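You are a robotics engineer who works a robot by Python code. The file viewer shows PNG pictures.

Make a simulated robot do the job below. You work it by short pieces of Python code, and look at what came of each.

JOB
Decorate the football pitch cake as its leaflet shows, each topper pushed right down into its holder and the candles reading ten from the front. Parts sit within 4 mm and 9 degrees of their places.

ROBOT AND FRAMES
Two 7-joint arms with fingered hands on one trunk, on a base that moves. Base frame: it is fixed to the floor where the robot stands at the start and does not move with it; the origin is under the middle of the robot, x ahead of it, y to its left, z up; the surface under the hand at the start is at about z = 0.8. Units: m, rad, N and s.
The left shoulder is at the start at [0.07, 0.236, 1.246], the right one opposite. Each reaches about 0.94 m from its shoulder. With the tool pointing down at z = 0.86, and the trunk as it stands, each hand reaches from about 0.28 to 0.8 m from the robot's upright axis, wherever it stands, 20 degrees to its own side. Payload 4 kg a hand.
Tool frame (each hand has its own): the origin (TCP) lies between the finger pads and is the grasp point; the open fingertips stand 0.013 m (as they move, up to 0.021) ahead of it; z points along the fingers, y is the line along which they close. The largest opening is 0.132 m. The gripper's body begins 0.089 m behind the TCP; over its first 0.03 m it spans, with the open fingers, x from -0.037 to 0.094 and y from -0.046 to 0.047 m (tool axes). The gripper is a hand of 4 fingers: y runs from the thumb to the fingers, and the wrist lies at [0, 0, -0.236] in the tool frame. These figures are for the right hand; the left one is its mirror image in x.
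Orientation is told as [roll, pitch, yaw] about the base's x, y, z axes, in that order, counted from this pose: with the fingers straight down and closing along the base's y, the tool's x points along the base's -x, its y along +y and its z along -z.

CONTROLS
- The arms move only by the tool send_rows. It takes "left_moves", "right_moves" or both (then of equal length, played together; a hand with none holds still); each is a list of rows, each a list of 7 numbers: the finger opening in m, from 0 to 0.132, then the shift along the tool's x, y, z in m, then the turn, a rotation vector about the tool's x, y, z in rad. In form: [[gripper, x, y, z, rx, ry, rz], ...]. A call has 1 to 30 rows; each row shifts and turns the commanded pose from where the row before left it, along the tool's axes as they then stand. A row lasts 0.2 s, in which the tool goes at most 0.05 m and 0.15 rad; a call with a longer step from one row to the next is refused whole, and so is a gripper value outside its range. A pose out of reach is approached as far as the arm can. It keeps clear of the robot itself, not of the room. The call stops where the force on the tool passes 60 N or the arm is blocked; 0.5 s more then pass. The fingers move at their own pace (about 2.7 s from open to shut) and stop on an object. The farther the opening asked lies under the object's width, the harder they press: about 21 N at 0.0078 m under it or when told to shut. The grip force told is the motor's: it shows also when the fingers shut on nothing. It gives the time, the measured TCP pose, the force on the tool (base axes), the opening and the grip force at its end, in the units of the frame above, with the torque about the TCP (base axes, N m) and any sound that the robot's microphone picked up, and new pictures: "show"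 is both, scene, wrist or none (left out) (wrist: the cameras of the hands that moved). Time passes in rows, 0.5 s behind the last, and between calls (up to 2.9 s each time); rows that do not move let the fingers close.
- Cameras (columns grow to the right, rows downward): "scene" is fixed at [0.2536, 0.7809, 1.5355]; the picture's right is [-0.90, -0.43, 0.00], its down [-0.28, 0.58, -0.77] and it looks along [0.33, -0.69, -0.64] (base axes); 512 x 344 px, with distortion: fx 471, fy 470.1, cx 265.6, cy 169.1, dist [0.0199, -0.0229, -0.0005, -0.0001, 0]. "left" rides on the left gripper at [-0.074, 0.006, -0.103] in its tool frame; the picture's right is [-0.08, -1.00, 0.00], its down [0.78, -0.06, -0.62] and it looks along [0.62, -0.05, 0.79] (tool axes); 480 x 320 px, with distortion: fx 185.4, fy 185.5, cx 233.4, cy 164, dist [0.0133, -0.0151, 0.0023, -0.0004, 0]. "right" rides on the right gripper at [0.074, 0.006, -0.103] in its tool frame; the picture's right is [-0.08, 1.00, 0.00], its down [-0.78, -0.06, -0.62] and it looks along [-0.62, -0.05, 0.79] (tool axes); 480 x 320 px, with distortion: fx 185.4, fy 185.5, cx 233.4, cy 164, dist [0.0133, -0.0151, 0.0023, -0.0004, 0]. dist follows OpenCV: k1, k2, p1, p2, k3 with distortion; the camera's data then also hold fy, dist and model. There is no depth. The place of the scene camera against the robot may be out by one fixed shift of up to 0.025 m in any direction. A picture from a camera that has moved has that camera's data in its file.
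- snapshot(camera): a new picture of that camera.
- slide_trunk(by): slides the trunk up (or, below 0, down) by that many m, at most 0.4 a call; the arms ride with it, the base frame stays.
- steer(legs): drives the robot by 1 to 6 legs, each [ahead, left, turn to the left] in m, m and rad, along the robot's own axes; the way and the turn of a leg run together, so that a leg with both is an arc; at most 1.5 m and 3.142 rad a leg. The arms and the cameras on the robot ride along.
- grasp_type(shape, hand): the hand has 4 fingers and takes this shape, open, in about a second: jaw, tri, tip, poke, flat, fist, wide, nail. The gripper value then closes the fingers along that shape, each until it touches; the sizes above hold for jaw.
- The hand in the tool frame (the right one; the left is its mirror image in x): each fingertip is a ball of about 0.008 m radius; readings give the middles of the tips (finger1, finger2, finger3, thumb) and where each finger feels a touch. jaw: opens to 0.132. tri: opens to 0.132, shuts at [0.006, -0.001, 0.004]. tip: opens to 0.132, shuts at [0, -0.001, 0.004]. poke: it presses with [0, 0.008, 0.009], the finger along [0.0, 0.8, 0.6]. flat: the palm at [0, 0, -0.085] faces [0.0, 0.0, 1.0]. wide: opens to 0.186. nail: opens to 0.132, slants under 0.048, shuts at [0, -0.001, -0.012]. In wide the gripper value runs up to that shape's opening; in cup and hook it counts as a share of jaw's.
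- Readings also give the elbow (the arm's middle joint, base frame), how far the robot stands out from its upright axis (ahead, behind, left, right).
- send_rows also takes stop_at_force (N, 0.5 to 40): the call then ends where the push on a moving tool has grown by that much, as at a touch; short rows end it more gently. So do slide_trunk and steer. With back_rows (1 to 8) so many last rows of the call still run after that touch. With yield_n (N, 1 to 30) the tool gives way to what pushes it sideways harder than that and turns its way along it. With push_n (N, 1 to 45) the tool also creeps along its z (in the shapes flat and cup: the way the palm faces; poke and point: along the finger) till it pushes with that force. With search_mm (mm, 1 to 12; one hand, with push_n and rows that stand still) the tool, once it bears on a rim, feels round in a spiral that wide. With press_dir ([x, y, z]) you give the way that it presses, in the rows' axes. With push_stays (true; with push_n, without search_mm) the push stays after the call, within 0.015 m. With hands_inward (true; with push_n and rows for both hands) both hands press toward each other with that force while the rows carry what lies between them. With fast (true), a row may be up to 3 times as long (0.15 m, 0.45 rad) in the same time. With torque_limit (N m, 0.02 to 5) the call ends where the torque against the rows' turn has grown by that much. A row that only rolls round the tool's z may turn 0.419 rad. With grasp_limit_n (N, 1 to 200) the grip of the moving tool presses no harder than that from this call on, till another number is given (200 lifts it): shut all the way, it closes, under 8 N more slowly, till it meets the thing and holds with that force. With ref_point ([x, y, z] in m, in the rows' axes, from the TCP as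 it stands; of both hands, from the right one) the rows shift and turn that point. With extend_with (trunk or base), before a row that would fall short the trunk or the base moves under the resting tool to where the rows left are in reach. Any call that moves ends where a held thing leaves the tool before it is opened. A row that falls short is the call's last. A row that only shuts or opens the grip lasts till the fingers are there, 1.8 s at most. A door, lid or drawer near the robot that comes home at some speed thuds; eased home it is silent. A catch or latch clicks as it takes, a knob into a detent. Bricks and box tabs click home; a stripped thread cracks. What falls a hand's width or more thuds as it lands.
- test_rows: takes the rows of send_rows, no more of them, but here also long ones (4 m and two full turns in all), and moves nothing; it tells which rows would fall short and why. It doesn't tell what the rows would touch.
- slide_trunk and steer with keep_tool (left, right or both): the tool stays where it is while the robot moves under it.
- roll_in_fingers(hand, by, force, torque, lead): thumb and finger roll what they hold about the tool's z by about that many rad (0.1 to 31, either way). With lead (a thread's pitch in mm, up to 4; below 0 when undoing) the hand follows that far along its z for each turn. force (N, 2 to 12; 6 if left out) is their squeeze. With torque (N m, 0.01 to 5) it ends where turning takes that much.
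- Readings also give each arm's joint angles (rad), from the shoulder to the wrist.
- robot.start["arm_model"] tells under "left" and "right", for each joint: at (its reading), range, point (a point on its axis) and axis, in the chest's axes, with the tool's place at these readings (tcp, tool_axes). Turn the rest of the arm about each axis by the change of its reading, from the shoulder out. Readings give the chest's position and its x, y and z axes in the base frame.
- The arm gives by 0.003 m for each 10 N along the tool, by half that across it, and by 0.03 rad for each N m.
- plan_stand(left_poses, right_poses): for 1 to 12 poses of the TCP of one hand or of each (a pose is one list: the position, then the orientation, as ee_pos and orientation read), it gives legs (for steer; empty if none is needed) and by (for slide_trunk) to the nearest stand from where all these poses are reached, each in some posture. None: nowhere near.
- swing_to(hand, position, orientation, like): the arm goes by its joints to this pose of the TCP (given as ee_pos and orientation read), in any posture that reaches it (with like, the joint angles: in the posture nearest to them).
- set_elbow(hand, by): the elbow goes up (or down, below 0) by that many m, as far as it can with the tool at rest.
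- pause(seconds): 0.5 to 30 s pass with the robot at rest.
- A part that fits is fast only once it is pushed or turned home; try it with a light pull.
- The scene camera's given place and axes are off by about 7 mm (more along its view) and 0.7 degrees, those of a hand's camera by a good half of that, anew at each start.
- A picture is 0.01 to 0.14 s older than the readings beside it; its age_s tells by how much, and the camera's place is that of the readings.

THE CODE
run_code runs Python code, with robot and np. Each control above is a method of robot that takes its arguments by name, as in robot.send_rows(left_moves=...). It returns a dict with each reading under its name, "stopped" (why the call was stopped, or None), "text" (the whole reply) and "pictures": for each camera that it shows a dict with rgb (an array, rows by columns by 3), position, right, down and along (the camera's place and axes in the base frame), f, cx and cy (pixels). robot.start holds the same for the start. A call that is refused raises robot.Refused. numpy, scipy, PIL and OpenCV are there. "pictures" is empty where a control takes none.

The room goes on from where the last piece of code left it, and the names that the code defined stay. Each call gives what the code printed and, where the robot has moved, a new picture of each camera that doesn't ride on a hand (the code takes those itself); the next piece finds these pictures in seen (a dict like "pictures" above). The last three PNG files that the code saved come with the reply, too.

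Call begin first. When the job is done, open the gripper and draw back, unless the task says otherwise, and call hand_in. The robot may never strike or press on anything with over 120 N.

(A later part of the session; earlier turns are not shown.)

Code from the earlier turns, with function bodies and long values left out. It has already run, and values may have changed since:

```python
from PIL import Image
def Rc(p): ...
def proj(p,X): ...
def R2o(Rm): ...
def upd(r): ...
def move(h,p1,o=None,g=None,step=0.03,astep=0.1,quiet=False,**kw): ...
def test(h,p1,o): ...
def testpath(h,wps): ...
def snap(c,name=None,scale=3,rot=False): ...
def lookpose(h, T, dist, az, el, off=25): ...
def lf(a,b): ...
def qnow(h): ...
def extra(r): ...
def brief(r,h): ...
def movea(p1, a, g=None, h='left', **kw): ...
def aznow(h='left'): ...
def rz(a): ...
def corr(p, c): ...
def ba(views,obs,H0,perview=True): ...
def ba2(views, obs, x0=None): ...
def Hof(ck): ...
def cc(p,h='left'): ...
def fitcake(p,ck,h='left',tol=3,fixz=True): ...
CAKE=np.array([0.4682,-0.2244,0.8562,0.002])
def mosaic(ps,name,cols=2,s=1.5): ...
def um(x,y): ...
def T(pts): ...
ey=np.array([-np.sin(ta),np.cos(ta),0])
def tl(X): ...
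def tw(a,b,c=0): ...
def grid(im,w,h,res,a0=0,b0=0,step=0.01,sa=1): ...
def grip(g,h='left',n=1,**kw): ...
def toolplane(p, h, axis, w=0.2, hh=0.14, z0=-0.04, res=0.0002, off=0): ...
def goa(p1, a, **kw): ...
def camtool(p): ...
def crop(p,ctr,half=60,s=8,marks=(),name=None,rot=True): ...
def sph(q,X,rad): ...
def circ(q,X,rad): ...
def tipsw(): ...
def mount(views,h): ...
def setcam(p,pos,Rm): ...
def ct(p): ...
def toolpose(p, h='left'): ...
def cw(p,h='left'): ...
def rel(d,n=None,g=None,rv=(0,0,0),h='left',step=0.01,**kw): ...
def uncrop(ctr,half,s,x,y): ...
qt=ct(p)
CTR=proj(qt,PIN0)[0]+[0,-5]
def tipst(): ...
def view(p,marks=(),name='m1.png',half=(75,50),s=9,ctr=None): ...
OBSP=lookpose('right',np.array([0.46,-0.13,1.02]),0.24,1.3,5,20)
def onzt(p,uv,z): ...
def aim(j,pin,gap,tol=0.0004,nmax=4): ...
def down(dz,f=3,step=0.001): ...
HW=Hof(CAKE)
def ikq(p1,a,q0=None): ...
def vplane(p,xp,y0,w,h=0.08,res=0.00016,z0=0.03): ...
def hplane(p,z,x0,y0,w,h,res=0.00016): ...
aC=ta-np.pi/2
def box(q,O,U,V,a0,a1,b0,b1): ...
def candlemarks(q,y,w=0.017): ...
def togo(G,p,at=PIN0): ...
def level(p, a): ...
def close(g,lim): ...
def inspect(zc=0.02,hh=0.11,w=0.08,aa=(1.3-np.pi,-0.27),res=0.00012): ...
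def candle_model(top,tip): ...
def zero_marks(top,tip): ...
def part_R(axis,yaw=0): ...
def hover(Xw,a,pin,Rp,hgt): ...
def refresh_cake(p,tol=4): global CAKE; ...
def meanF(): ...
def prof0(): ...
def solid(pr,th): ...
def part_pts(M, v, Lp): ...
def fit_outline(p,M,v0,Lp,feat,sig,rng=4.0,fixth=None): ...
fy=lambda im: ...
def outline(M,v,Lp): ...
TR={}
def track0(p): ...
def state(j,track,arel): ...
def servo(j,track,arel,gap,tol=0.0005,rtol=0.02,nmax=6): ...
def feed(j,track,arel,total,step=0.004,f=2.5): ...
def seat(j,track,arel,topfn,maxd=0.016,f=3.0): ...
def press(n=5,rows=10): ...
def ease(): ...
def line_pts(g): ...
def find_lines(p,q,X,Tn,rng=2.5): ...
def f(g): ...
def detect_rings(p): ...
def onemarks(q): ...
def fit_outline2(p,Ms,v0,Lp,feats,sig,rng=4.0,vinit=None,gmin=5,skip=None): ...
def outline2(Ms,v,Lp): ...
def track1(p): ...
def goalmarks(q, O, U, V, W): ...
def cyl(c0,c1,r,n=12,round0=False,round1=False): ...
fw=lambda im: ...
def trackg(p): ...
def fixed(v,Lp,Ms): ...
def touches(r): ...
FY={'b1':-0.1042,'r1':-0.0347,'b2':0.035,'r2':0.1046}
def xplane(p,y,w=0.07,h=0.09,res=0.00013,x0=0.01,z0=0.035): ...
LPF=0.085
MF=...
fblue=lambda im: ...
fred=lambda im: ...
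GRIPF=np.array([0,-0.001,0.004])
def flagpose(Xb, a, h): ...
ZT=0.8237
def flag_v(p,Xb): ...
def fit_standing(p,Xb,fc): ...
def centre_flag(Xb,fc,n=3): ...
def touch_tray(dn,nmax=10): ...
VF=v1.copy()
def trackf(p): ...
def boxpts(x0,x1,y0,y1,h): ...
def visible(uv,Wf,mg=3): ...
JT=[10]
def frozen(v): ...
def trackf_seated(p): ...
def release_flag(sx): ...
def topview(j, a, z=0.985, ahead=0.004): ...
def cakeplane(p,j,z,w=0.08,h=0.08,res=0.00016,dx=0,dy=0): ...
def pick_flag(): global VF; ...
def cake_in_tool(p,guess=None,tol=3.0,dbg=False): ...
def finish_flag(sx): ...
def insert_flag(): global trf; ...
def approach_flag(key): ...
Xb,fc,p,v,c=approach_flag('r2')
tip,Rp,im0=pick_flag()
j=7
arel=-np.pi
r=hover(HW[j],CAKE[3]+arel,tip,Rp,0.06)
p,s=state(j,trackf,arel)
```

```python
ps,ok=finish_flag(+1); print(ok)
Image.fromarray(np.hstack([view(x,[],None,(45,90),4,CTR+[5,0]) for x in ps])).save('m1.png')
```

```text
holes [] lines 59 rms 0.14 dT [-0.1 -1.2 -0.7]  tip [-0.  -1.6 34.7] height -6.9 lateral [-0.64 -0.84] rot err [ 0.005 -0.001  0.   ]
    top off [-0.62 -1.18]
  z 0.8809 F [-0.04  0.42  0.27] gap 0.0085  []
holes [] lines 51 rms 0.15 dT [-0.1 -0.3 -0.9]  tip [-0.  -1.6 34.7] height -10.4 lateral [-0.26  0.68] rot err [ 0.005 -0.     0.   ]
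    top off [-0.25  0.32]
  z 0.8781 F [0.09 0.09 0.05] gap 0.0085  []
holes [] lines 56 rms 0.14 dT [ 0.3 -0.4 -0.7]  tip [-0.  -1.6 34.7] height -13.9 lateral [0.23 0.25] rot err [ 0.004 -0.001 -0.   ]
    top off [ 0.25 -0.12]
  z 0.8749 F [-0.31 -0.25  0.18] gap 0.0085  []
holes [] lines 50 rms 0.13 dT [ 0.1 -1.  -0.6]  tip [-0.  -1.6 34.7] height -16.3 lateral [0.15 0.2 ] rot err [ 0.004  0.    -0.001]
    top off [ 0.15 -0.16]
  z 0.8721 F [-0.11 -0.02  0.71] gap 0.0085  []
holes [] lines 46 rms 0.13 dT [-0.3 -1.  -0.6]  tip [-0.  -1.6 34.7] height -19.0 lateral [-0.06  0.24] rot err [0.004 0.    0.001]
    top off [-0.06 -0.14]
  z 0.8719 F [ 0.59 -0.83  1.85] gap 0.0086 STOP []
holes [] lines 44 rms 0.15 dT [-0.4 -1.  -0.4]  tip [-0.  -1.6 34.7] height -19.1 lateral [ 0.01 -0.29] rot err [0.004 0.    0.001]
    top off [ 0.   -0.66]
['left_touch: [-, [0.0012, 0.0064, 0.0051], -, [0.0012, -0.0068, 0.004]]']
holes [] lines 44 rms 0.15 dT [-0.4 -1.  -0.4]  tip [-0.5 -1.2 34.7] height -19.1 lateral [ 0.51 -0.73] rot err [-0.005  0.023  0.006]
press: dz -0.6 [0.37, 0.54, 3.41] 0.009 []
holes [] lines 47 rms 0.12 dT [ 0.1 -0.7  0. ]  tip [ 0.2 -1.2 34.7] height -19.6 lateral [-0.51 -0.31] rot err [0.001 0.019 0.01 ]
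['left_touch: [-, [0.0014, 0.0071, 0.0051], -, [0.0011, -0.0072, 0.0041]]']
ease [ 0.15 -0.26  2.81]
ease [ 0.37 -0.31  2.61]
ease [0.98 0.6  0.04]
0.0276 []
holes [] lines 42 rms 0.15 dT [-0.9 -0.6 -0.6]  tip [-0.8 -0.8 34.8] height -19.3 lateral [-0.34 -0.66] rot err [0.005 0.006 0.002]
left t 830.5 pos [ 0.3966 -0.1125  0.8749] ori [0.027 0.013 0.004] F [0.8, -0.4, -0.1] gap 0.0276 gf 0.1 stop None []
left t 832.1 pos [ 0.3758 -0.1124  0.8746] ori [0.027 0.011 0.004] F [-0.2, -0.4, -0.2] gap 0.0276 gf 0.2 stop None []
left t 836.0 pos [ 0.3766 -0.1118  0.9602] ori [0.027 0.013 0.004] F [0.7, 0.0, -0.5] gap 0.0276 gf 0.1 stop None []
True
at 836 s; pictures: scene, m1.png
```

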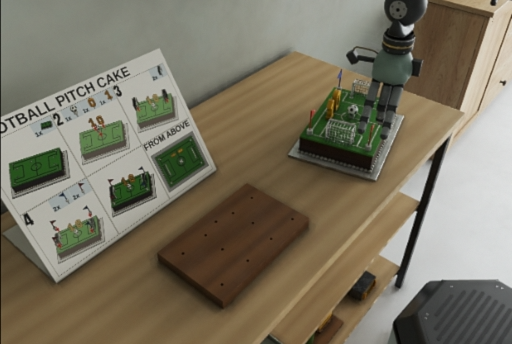

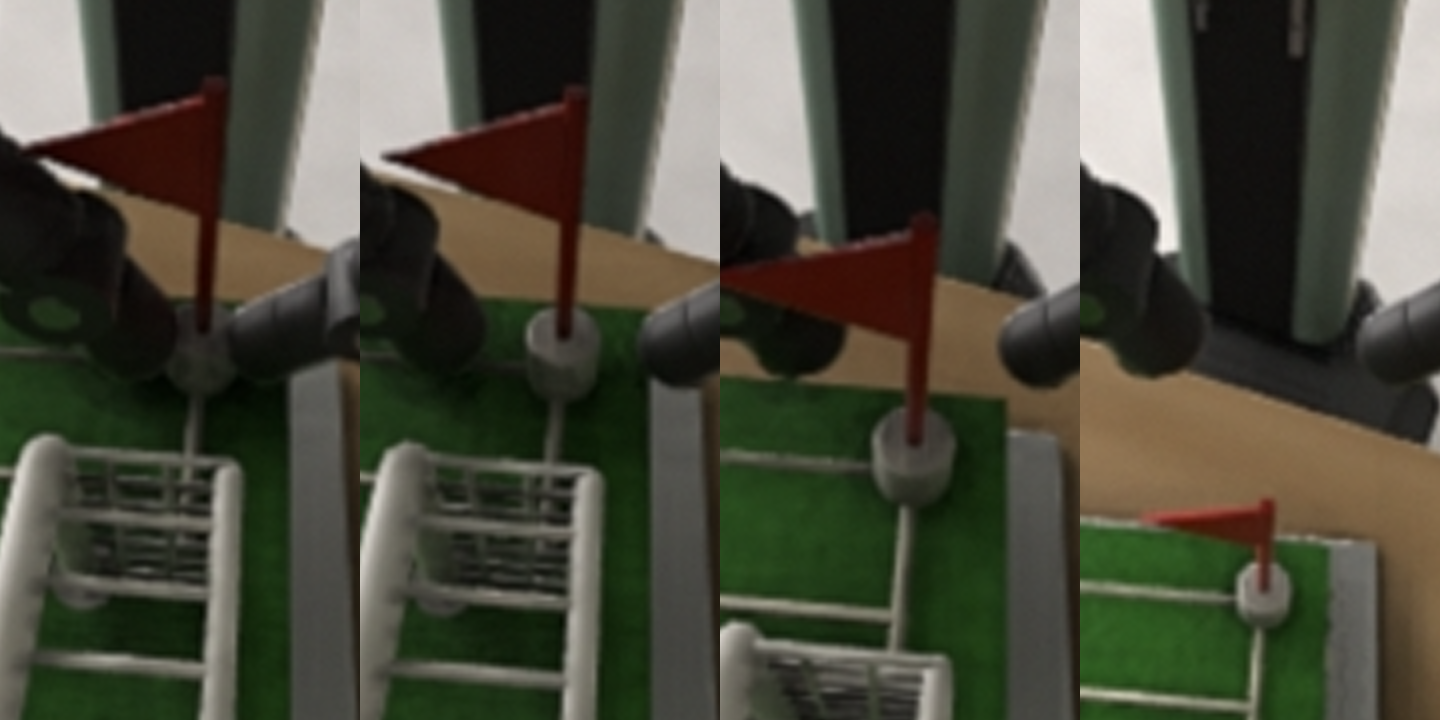

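```python
r=rel([0,0,-0.05],step=0.02)
r=goa([0.44,-0.14,1.01],-1.6); r=goa([0.44,-0.14,1.01],0.0)
def topview2(X,a=0.0):
    p1,Rm=lookpose('left',X,0.195,a,89,14)
    t=test('left',p1,Rm)
    if not t.startswith('every'): print(t[:160]); return None
    move('left',p1,Rm,quiet=True); return snap('left')
TVF={}; ims=[]
for jj in [7,8,1,10,9]:
    X=(HW[jj] if jj!=1 else HW[[1,2]].mean(0))+[0,0,0.054]
    TVF[jj]=topview2(X)
row1=[cakeplane(TVF[jj],jj,0.054,0.06,0.04,0.00017,0,(-0.012 if jj in(7,8) else 0.012)) for jj in[8,10,7,9] if TVF[jj] is not None]
Image.fromarray(np.vstack([np.hstack(row1[:2]),np.hstack(row1[2:])]) if len(row1)==4 else np.hstack(row1)).resize((1400,940)).save('m1.png')
if TVF[1] is not None: Image.fromarray(cakeplane(TVF[1],0,0.048,0.12,0.11,0.00013,0.025,0)).save('m2.png')
```

```text
left t 837.1 pos [ 0.3764 -0.1139  1.0098] ori [0.027 0.013 0.004] F [-0.3, -0.3, -0.3] gap 0.0276 gf 0.0 stop None []
left hand would fall short: row 2 (row 2: joint 3 at its end (1 is at the shoulder); short by 0.013 m and 0.0 rad; another posture of the arm reaches the last p
holes [] lines 75 rms 0.13 dT [ 0.5 -0.3 -0.1]
holes [] lines 112 rms 0.13 dT [-0.4  1.4 -0.2]
holes [] lines 133 rms 0.13 dT [-1.1  0.3 -0.4]
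holes [] lines 111 rms 0.14 dT [0.  0.  0.4]
at 850 s; pictures: scene, m1.png, m2.png
```

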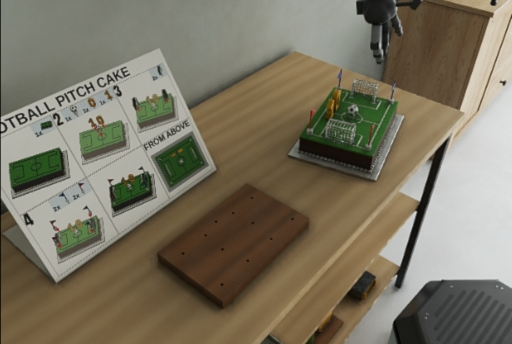

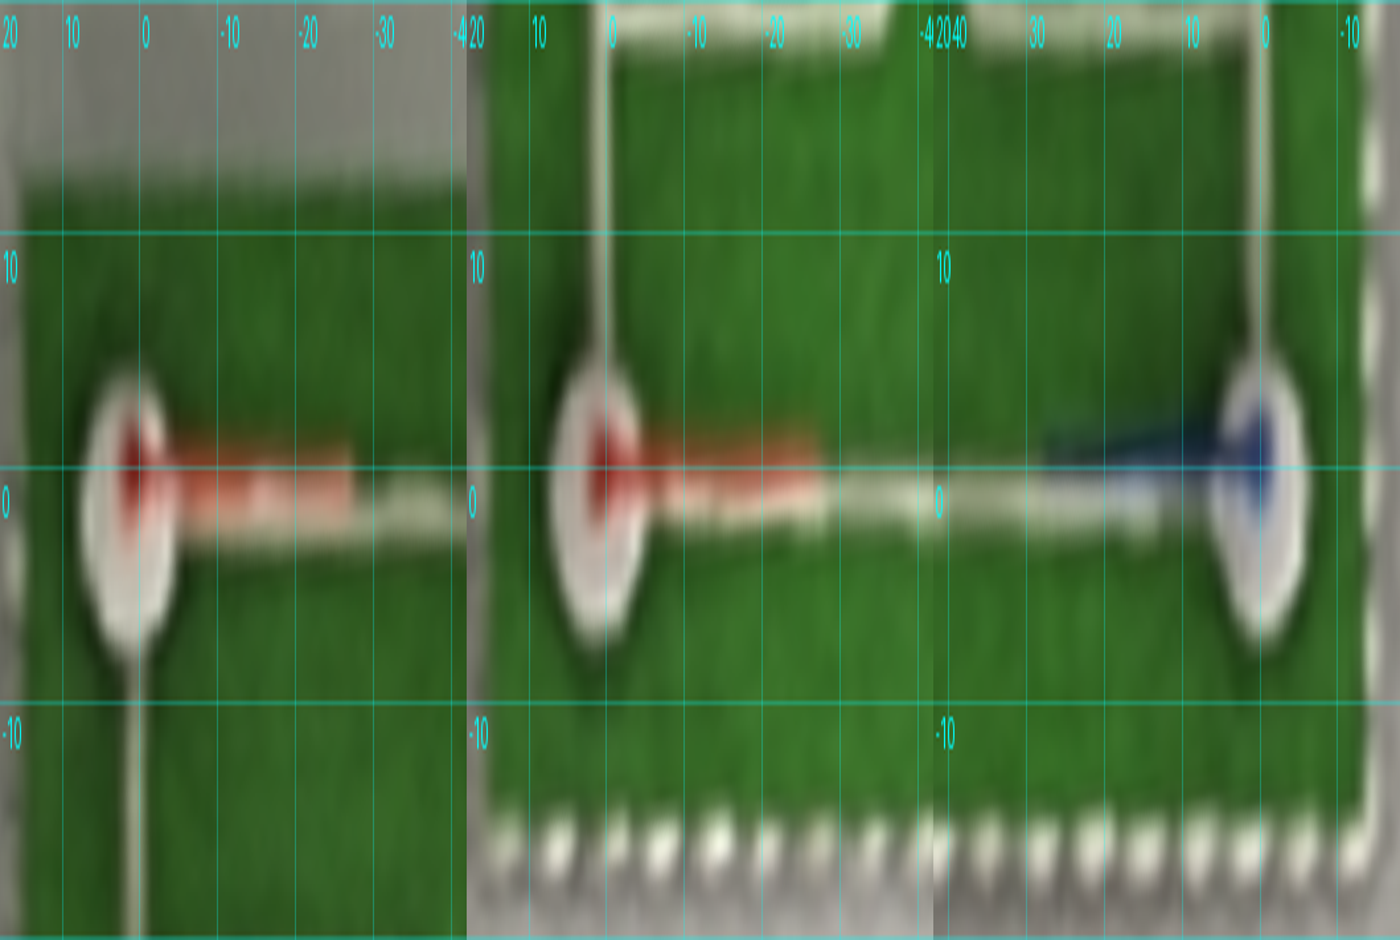

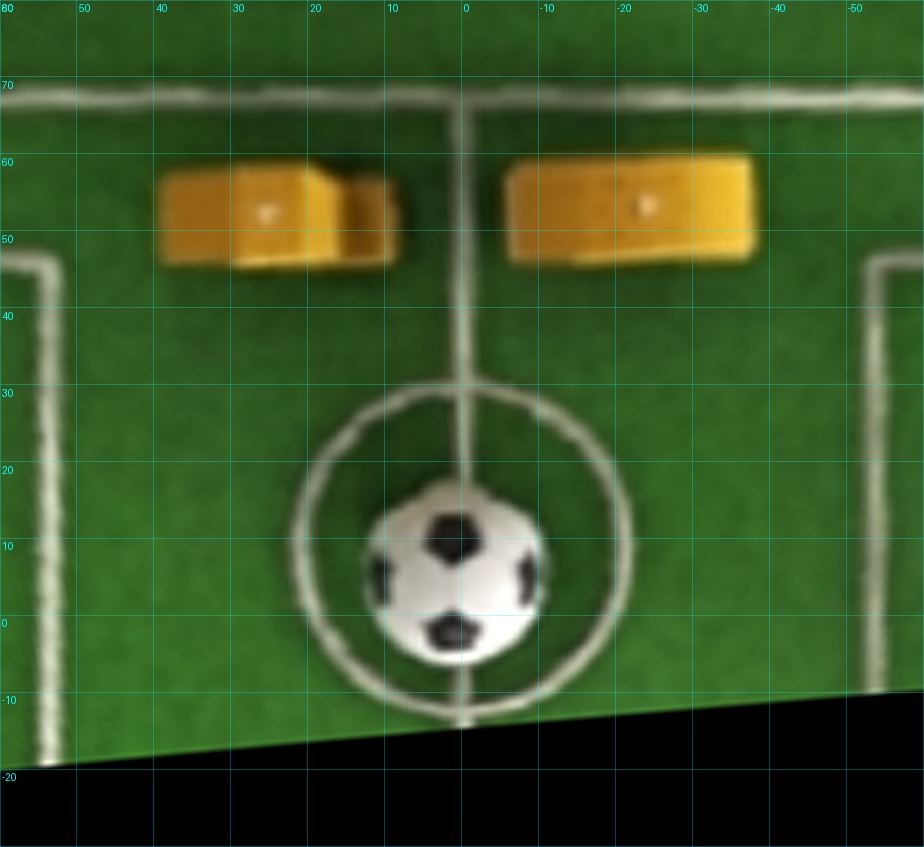

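```python
r=move('left',[0.42,-0.25,1.02],[0,0,np.pi],quiet=True)
for dist,el in [(0.24,40),(0.26,45),(0.24,50)]:
    p1,Rm=lookpose('left',CAKE[:3]+[0,0,0.02],dist,0.0,el,12); t=test('left',p1,Rm); print(p1,t[:90])
    if t.startswith('every') and p1[2]>0.985:
        move('left',p1,Rm); break
r=grip(0.132,n=2,grasp_limit_n=200)
pF=snap('left','left.png',3,True)
r=move('left',[0.42,-0.1,1.07],[0,0,2.9],quiet=True); r=move('left',[0.42,0.12,1.07],[0,0,2.8])
p1,Rm=lookpose('right',np.array([0.465,-0.28,0.875]),0.27,1.35,8,14); print(p1,R2o(Rm))
t=testpath('right',[(p1+[-0.02,-0.08,0.08],Rm),(p1,Rm)]); print(t)
```

```text
[ 0.4061 -0.2184  0.9949] every row is in reach
left fingertips at the last pose, as now bent (base frame): [[0.381,
left t 852.8 pos [ 0.4066 -0.2198  0.9947] ori [ 0.005  0.66  -3.139] F [0.1, 0.1, 0.4] gap 0.0276 gf 0.1 stop None []
left t 858.7 pos [0.4197 0.0551 1.0695] ori [-0.004 -0.001  2.828] F [-0.2, -1.0, 0.0] gap 0.1314 gf 0.1 stop None ['left hand out of reach, approached as far as the arm can: row 6 (row 6: joint 3, 5 at its end (1 is at the shoulder); short by 0.009 m and 0.0 rad)']
[ 0.4393 -0.422   0.9426] [ 0.     -1.1868  1.35  ]
every row is in reach
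right fingertips at the last pose, as now bent (base frame): [[0.365, -0.411, 0.92], [0.367, -0.403, 0.942], [0.369, -0.394, 0.963], [0.512, -0.436, 0.942]]
at 859 s; pictures: scene, left.png
```

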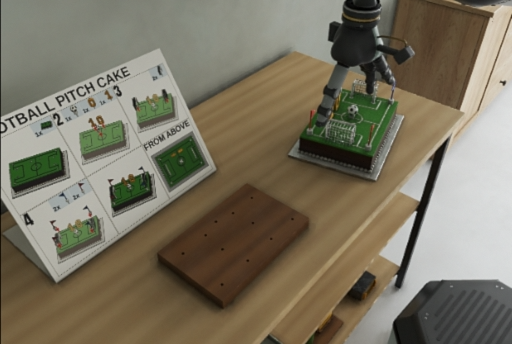

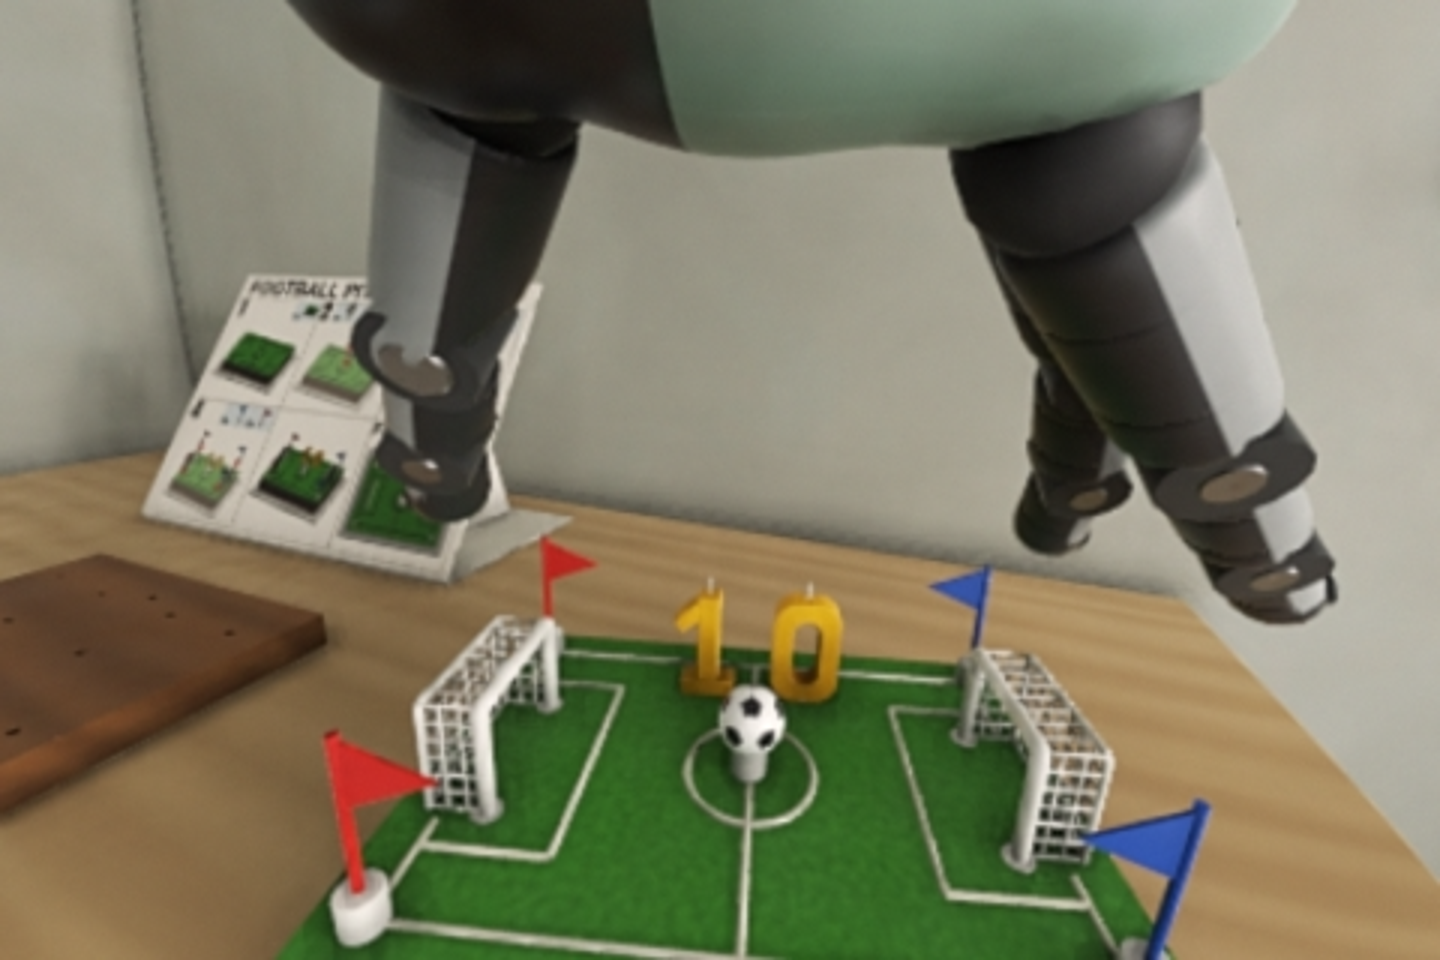

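```python
r=move('right',p1+[-0.02,-0.09,0.08],Rm,quiet=True)
r=move('right',p1+[0,-0.012,0],Rm,step=0.015,stop_at_force=4)
pS=snap('right'); c=proj(pS,np.array([0.468,-0.26,0.88]))[0]
crop(pS,c,(100,55),7,[],'m1.png')
r=move('right',p1+[-0.02,-0.09,0.08],Rm,quiet=True)
r=move('right',[0.27,-0.64,1.1],OBSP[1])
r=upd(robot.grasp_type(shape='jaw',hand='left'))
r=move('left',[0.37,0.07,1.05],[0,0,2.8])
r=upd(robot.pause(seconds=3)); print(r['left_finger_gap'],r['right_finger_gap'],extra(r))
S2=snap('scene','scene_end.png',3)
```

```text
right t 866.1 pos [ 0.4369 -0.4338  0.9408] ori [ 0.007 -1.19   1.341] F [-0.3, -0.7, 0.6] gap 0.1317 gf 0.0 stop None []
right t 869.6 pos [ 0.2696 -0.6406  1.0979] ori [-0.015 -1.132  1.309] F [-0.6, 0.2, -0.6] gap 0.1317 gf 0.0 stop None []
left t 871.2 pos [0.4185 0.0555 1.069 ] ori [-0.006  0.001  2.83 ] F [0.1, -0.8, -0.7] gap 0.1313 gf 0.1 stop None ['left hand out of reach, approached as far as the arm can: row 1 (row 1: joint 3, 5 at its end (1 is at the shoulder); short by 0.026 m and 0.017 rad)']
0.1313 0.1317 []
at 874 s; pictures: scene, m1.png, scene_end.png
```

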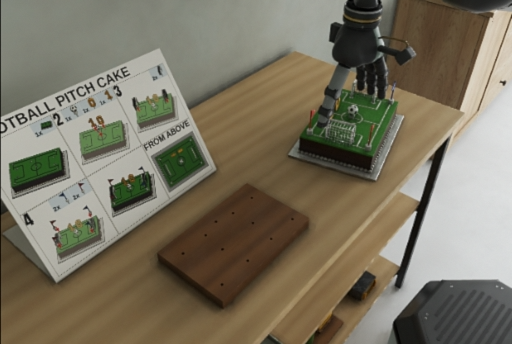

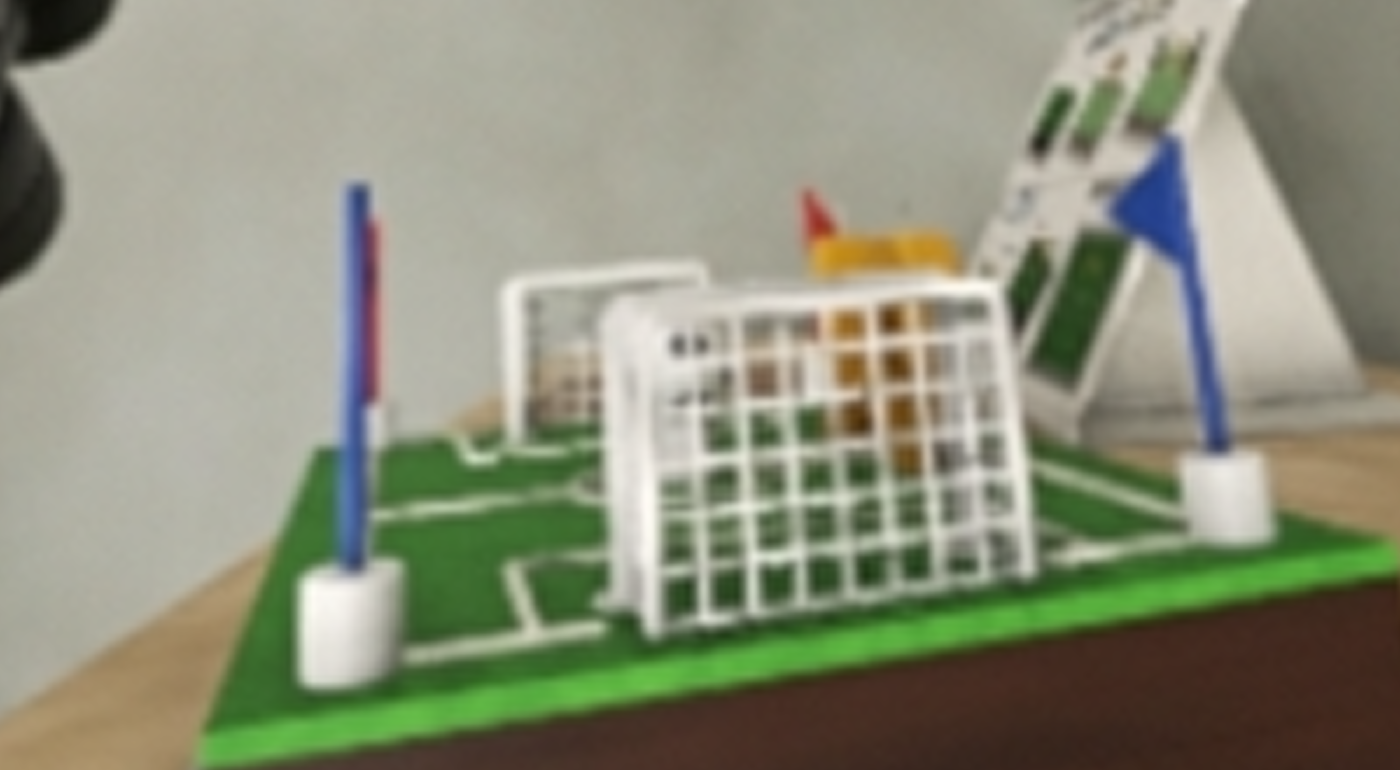

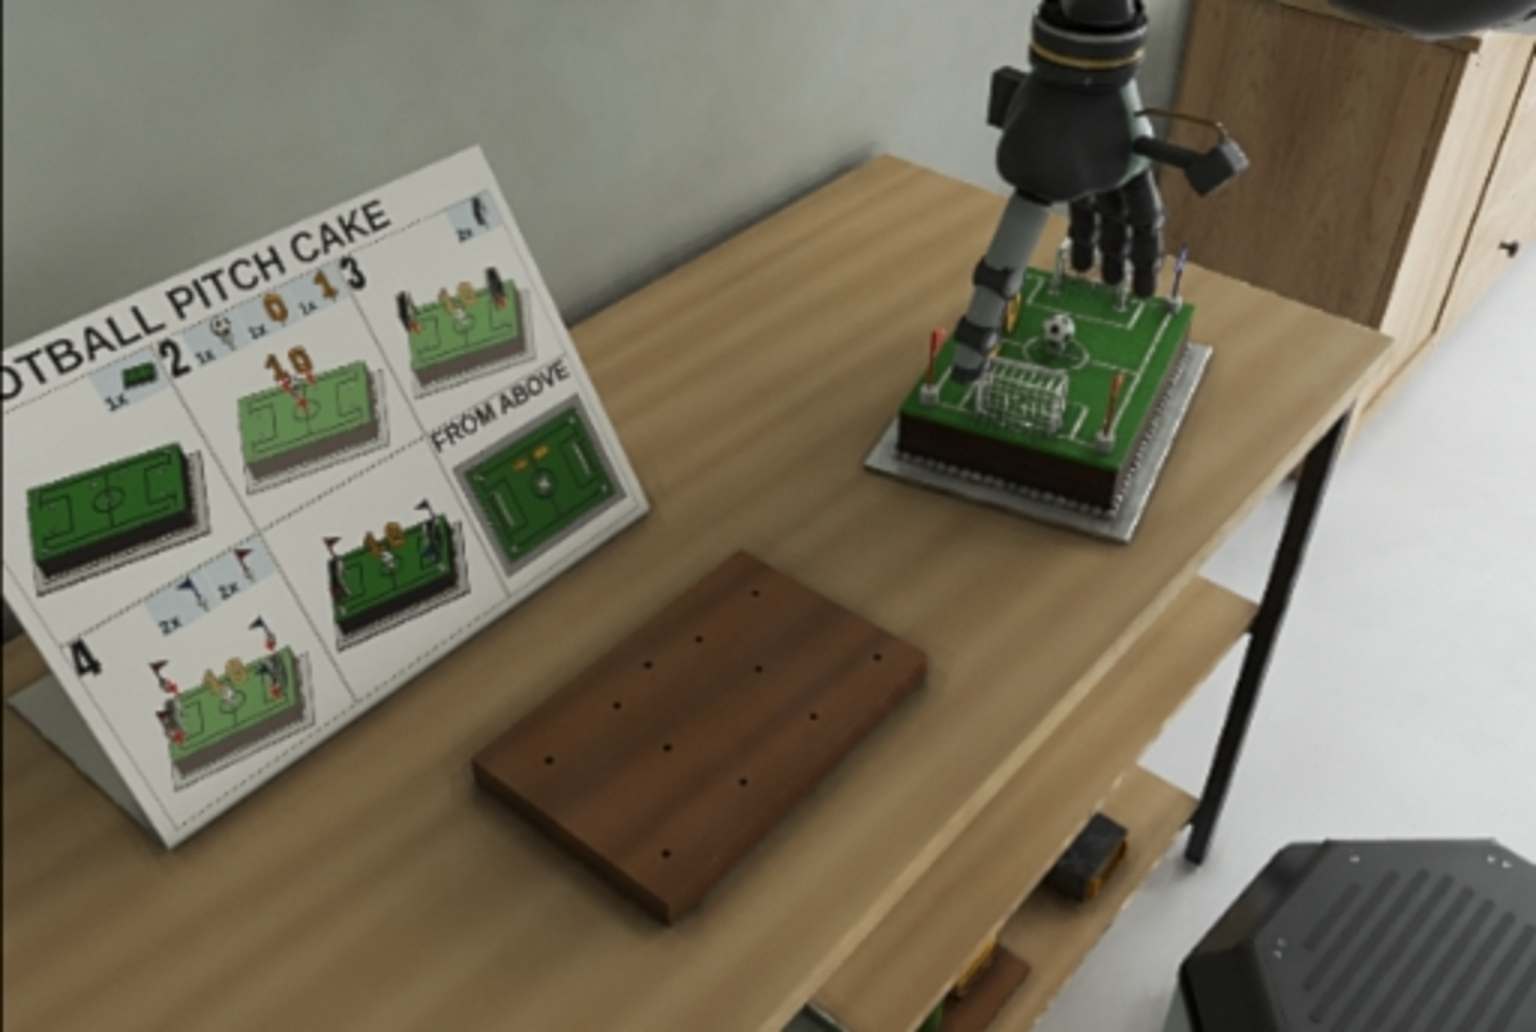

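Request:
hand_in()

```text
Handed in.
```

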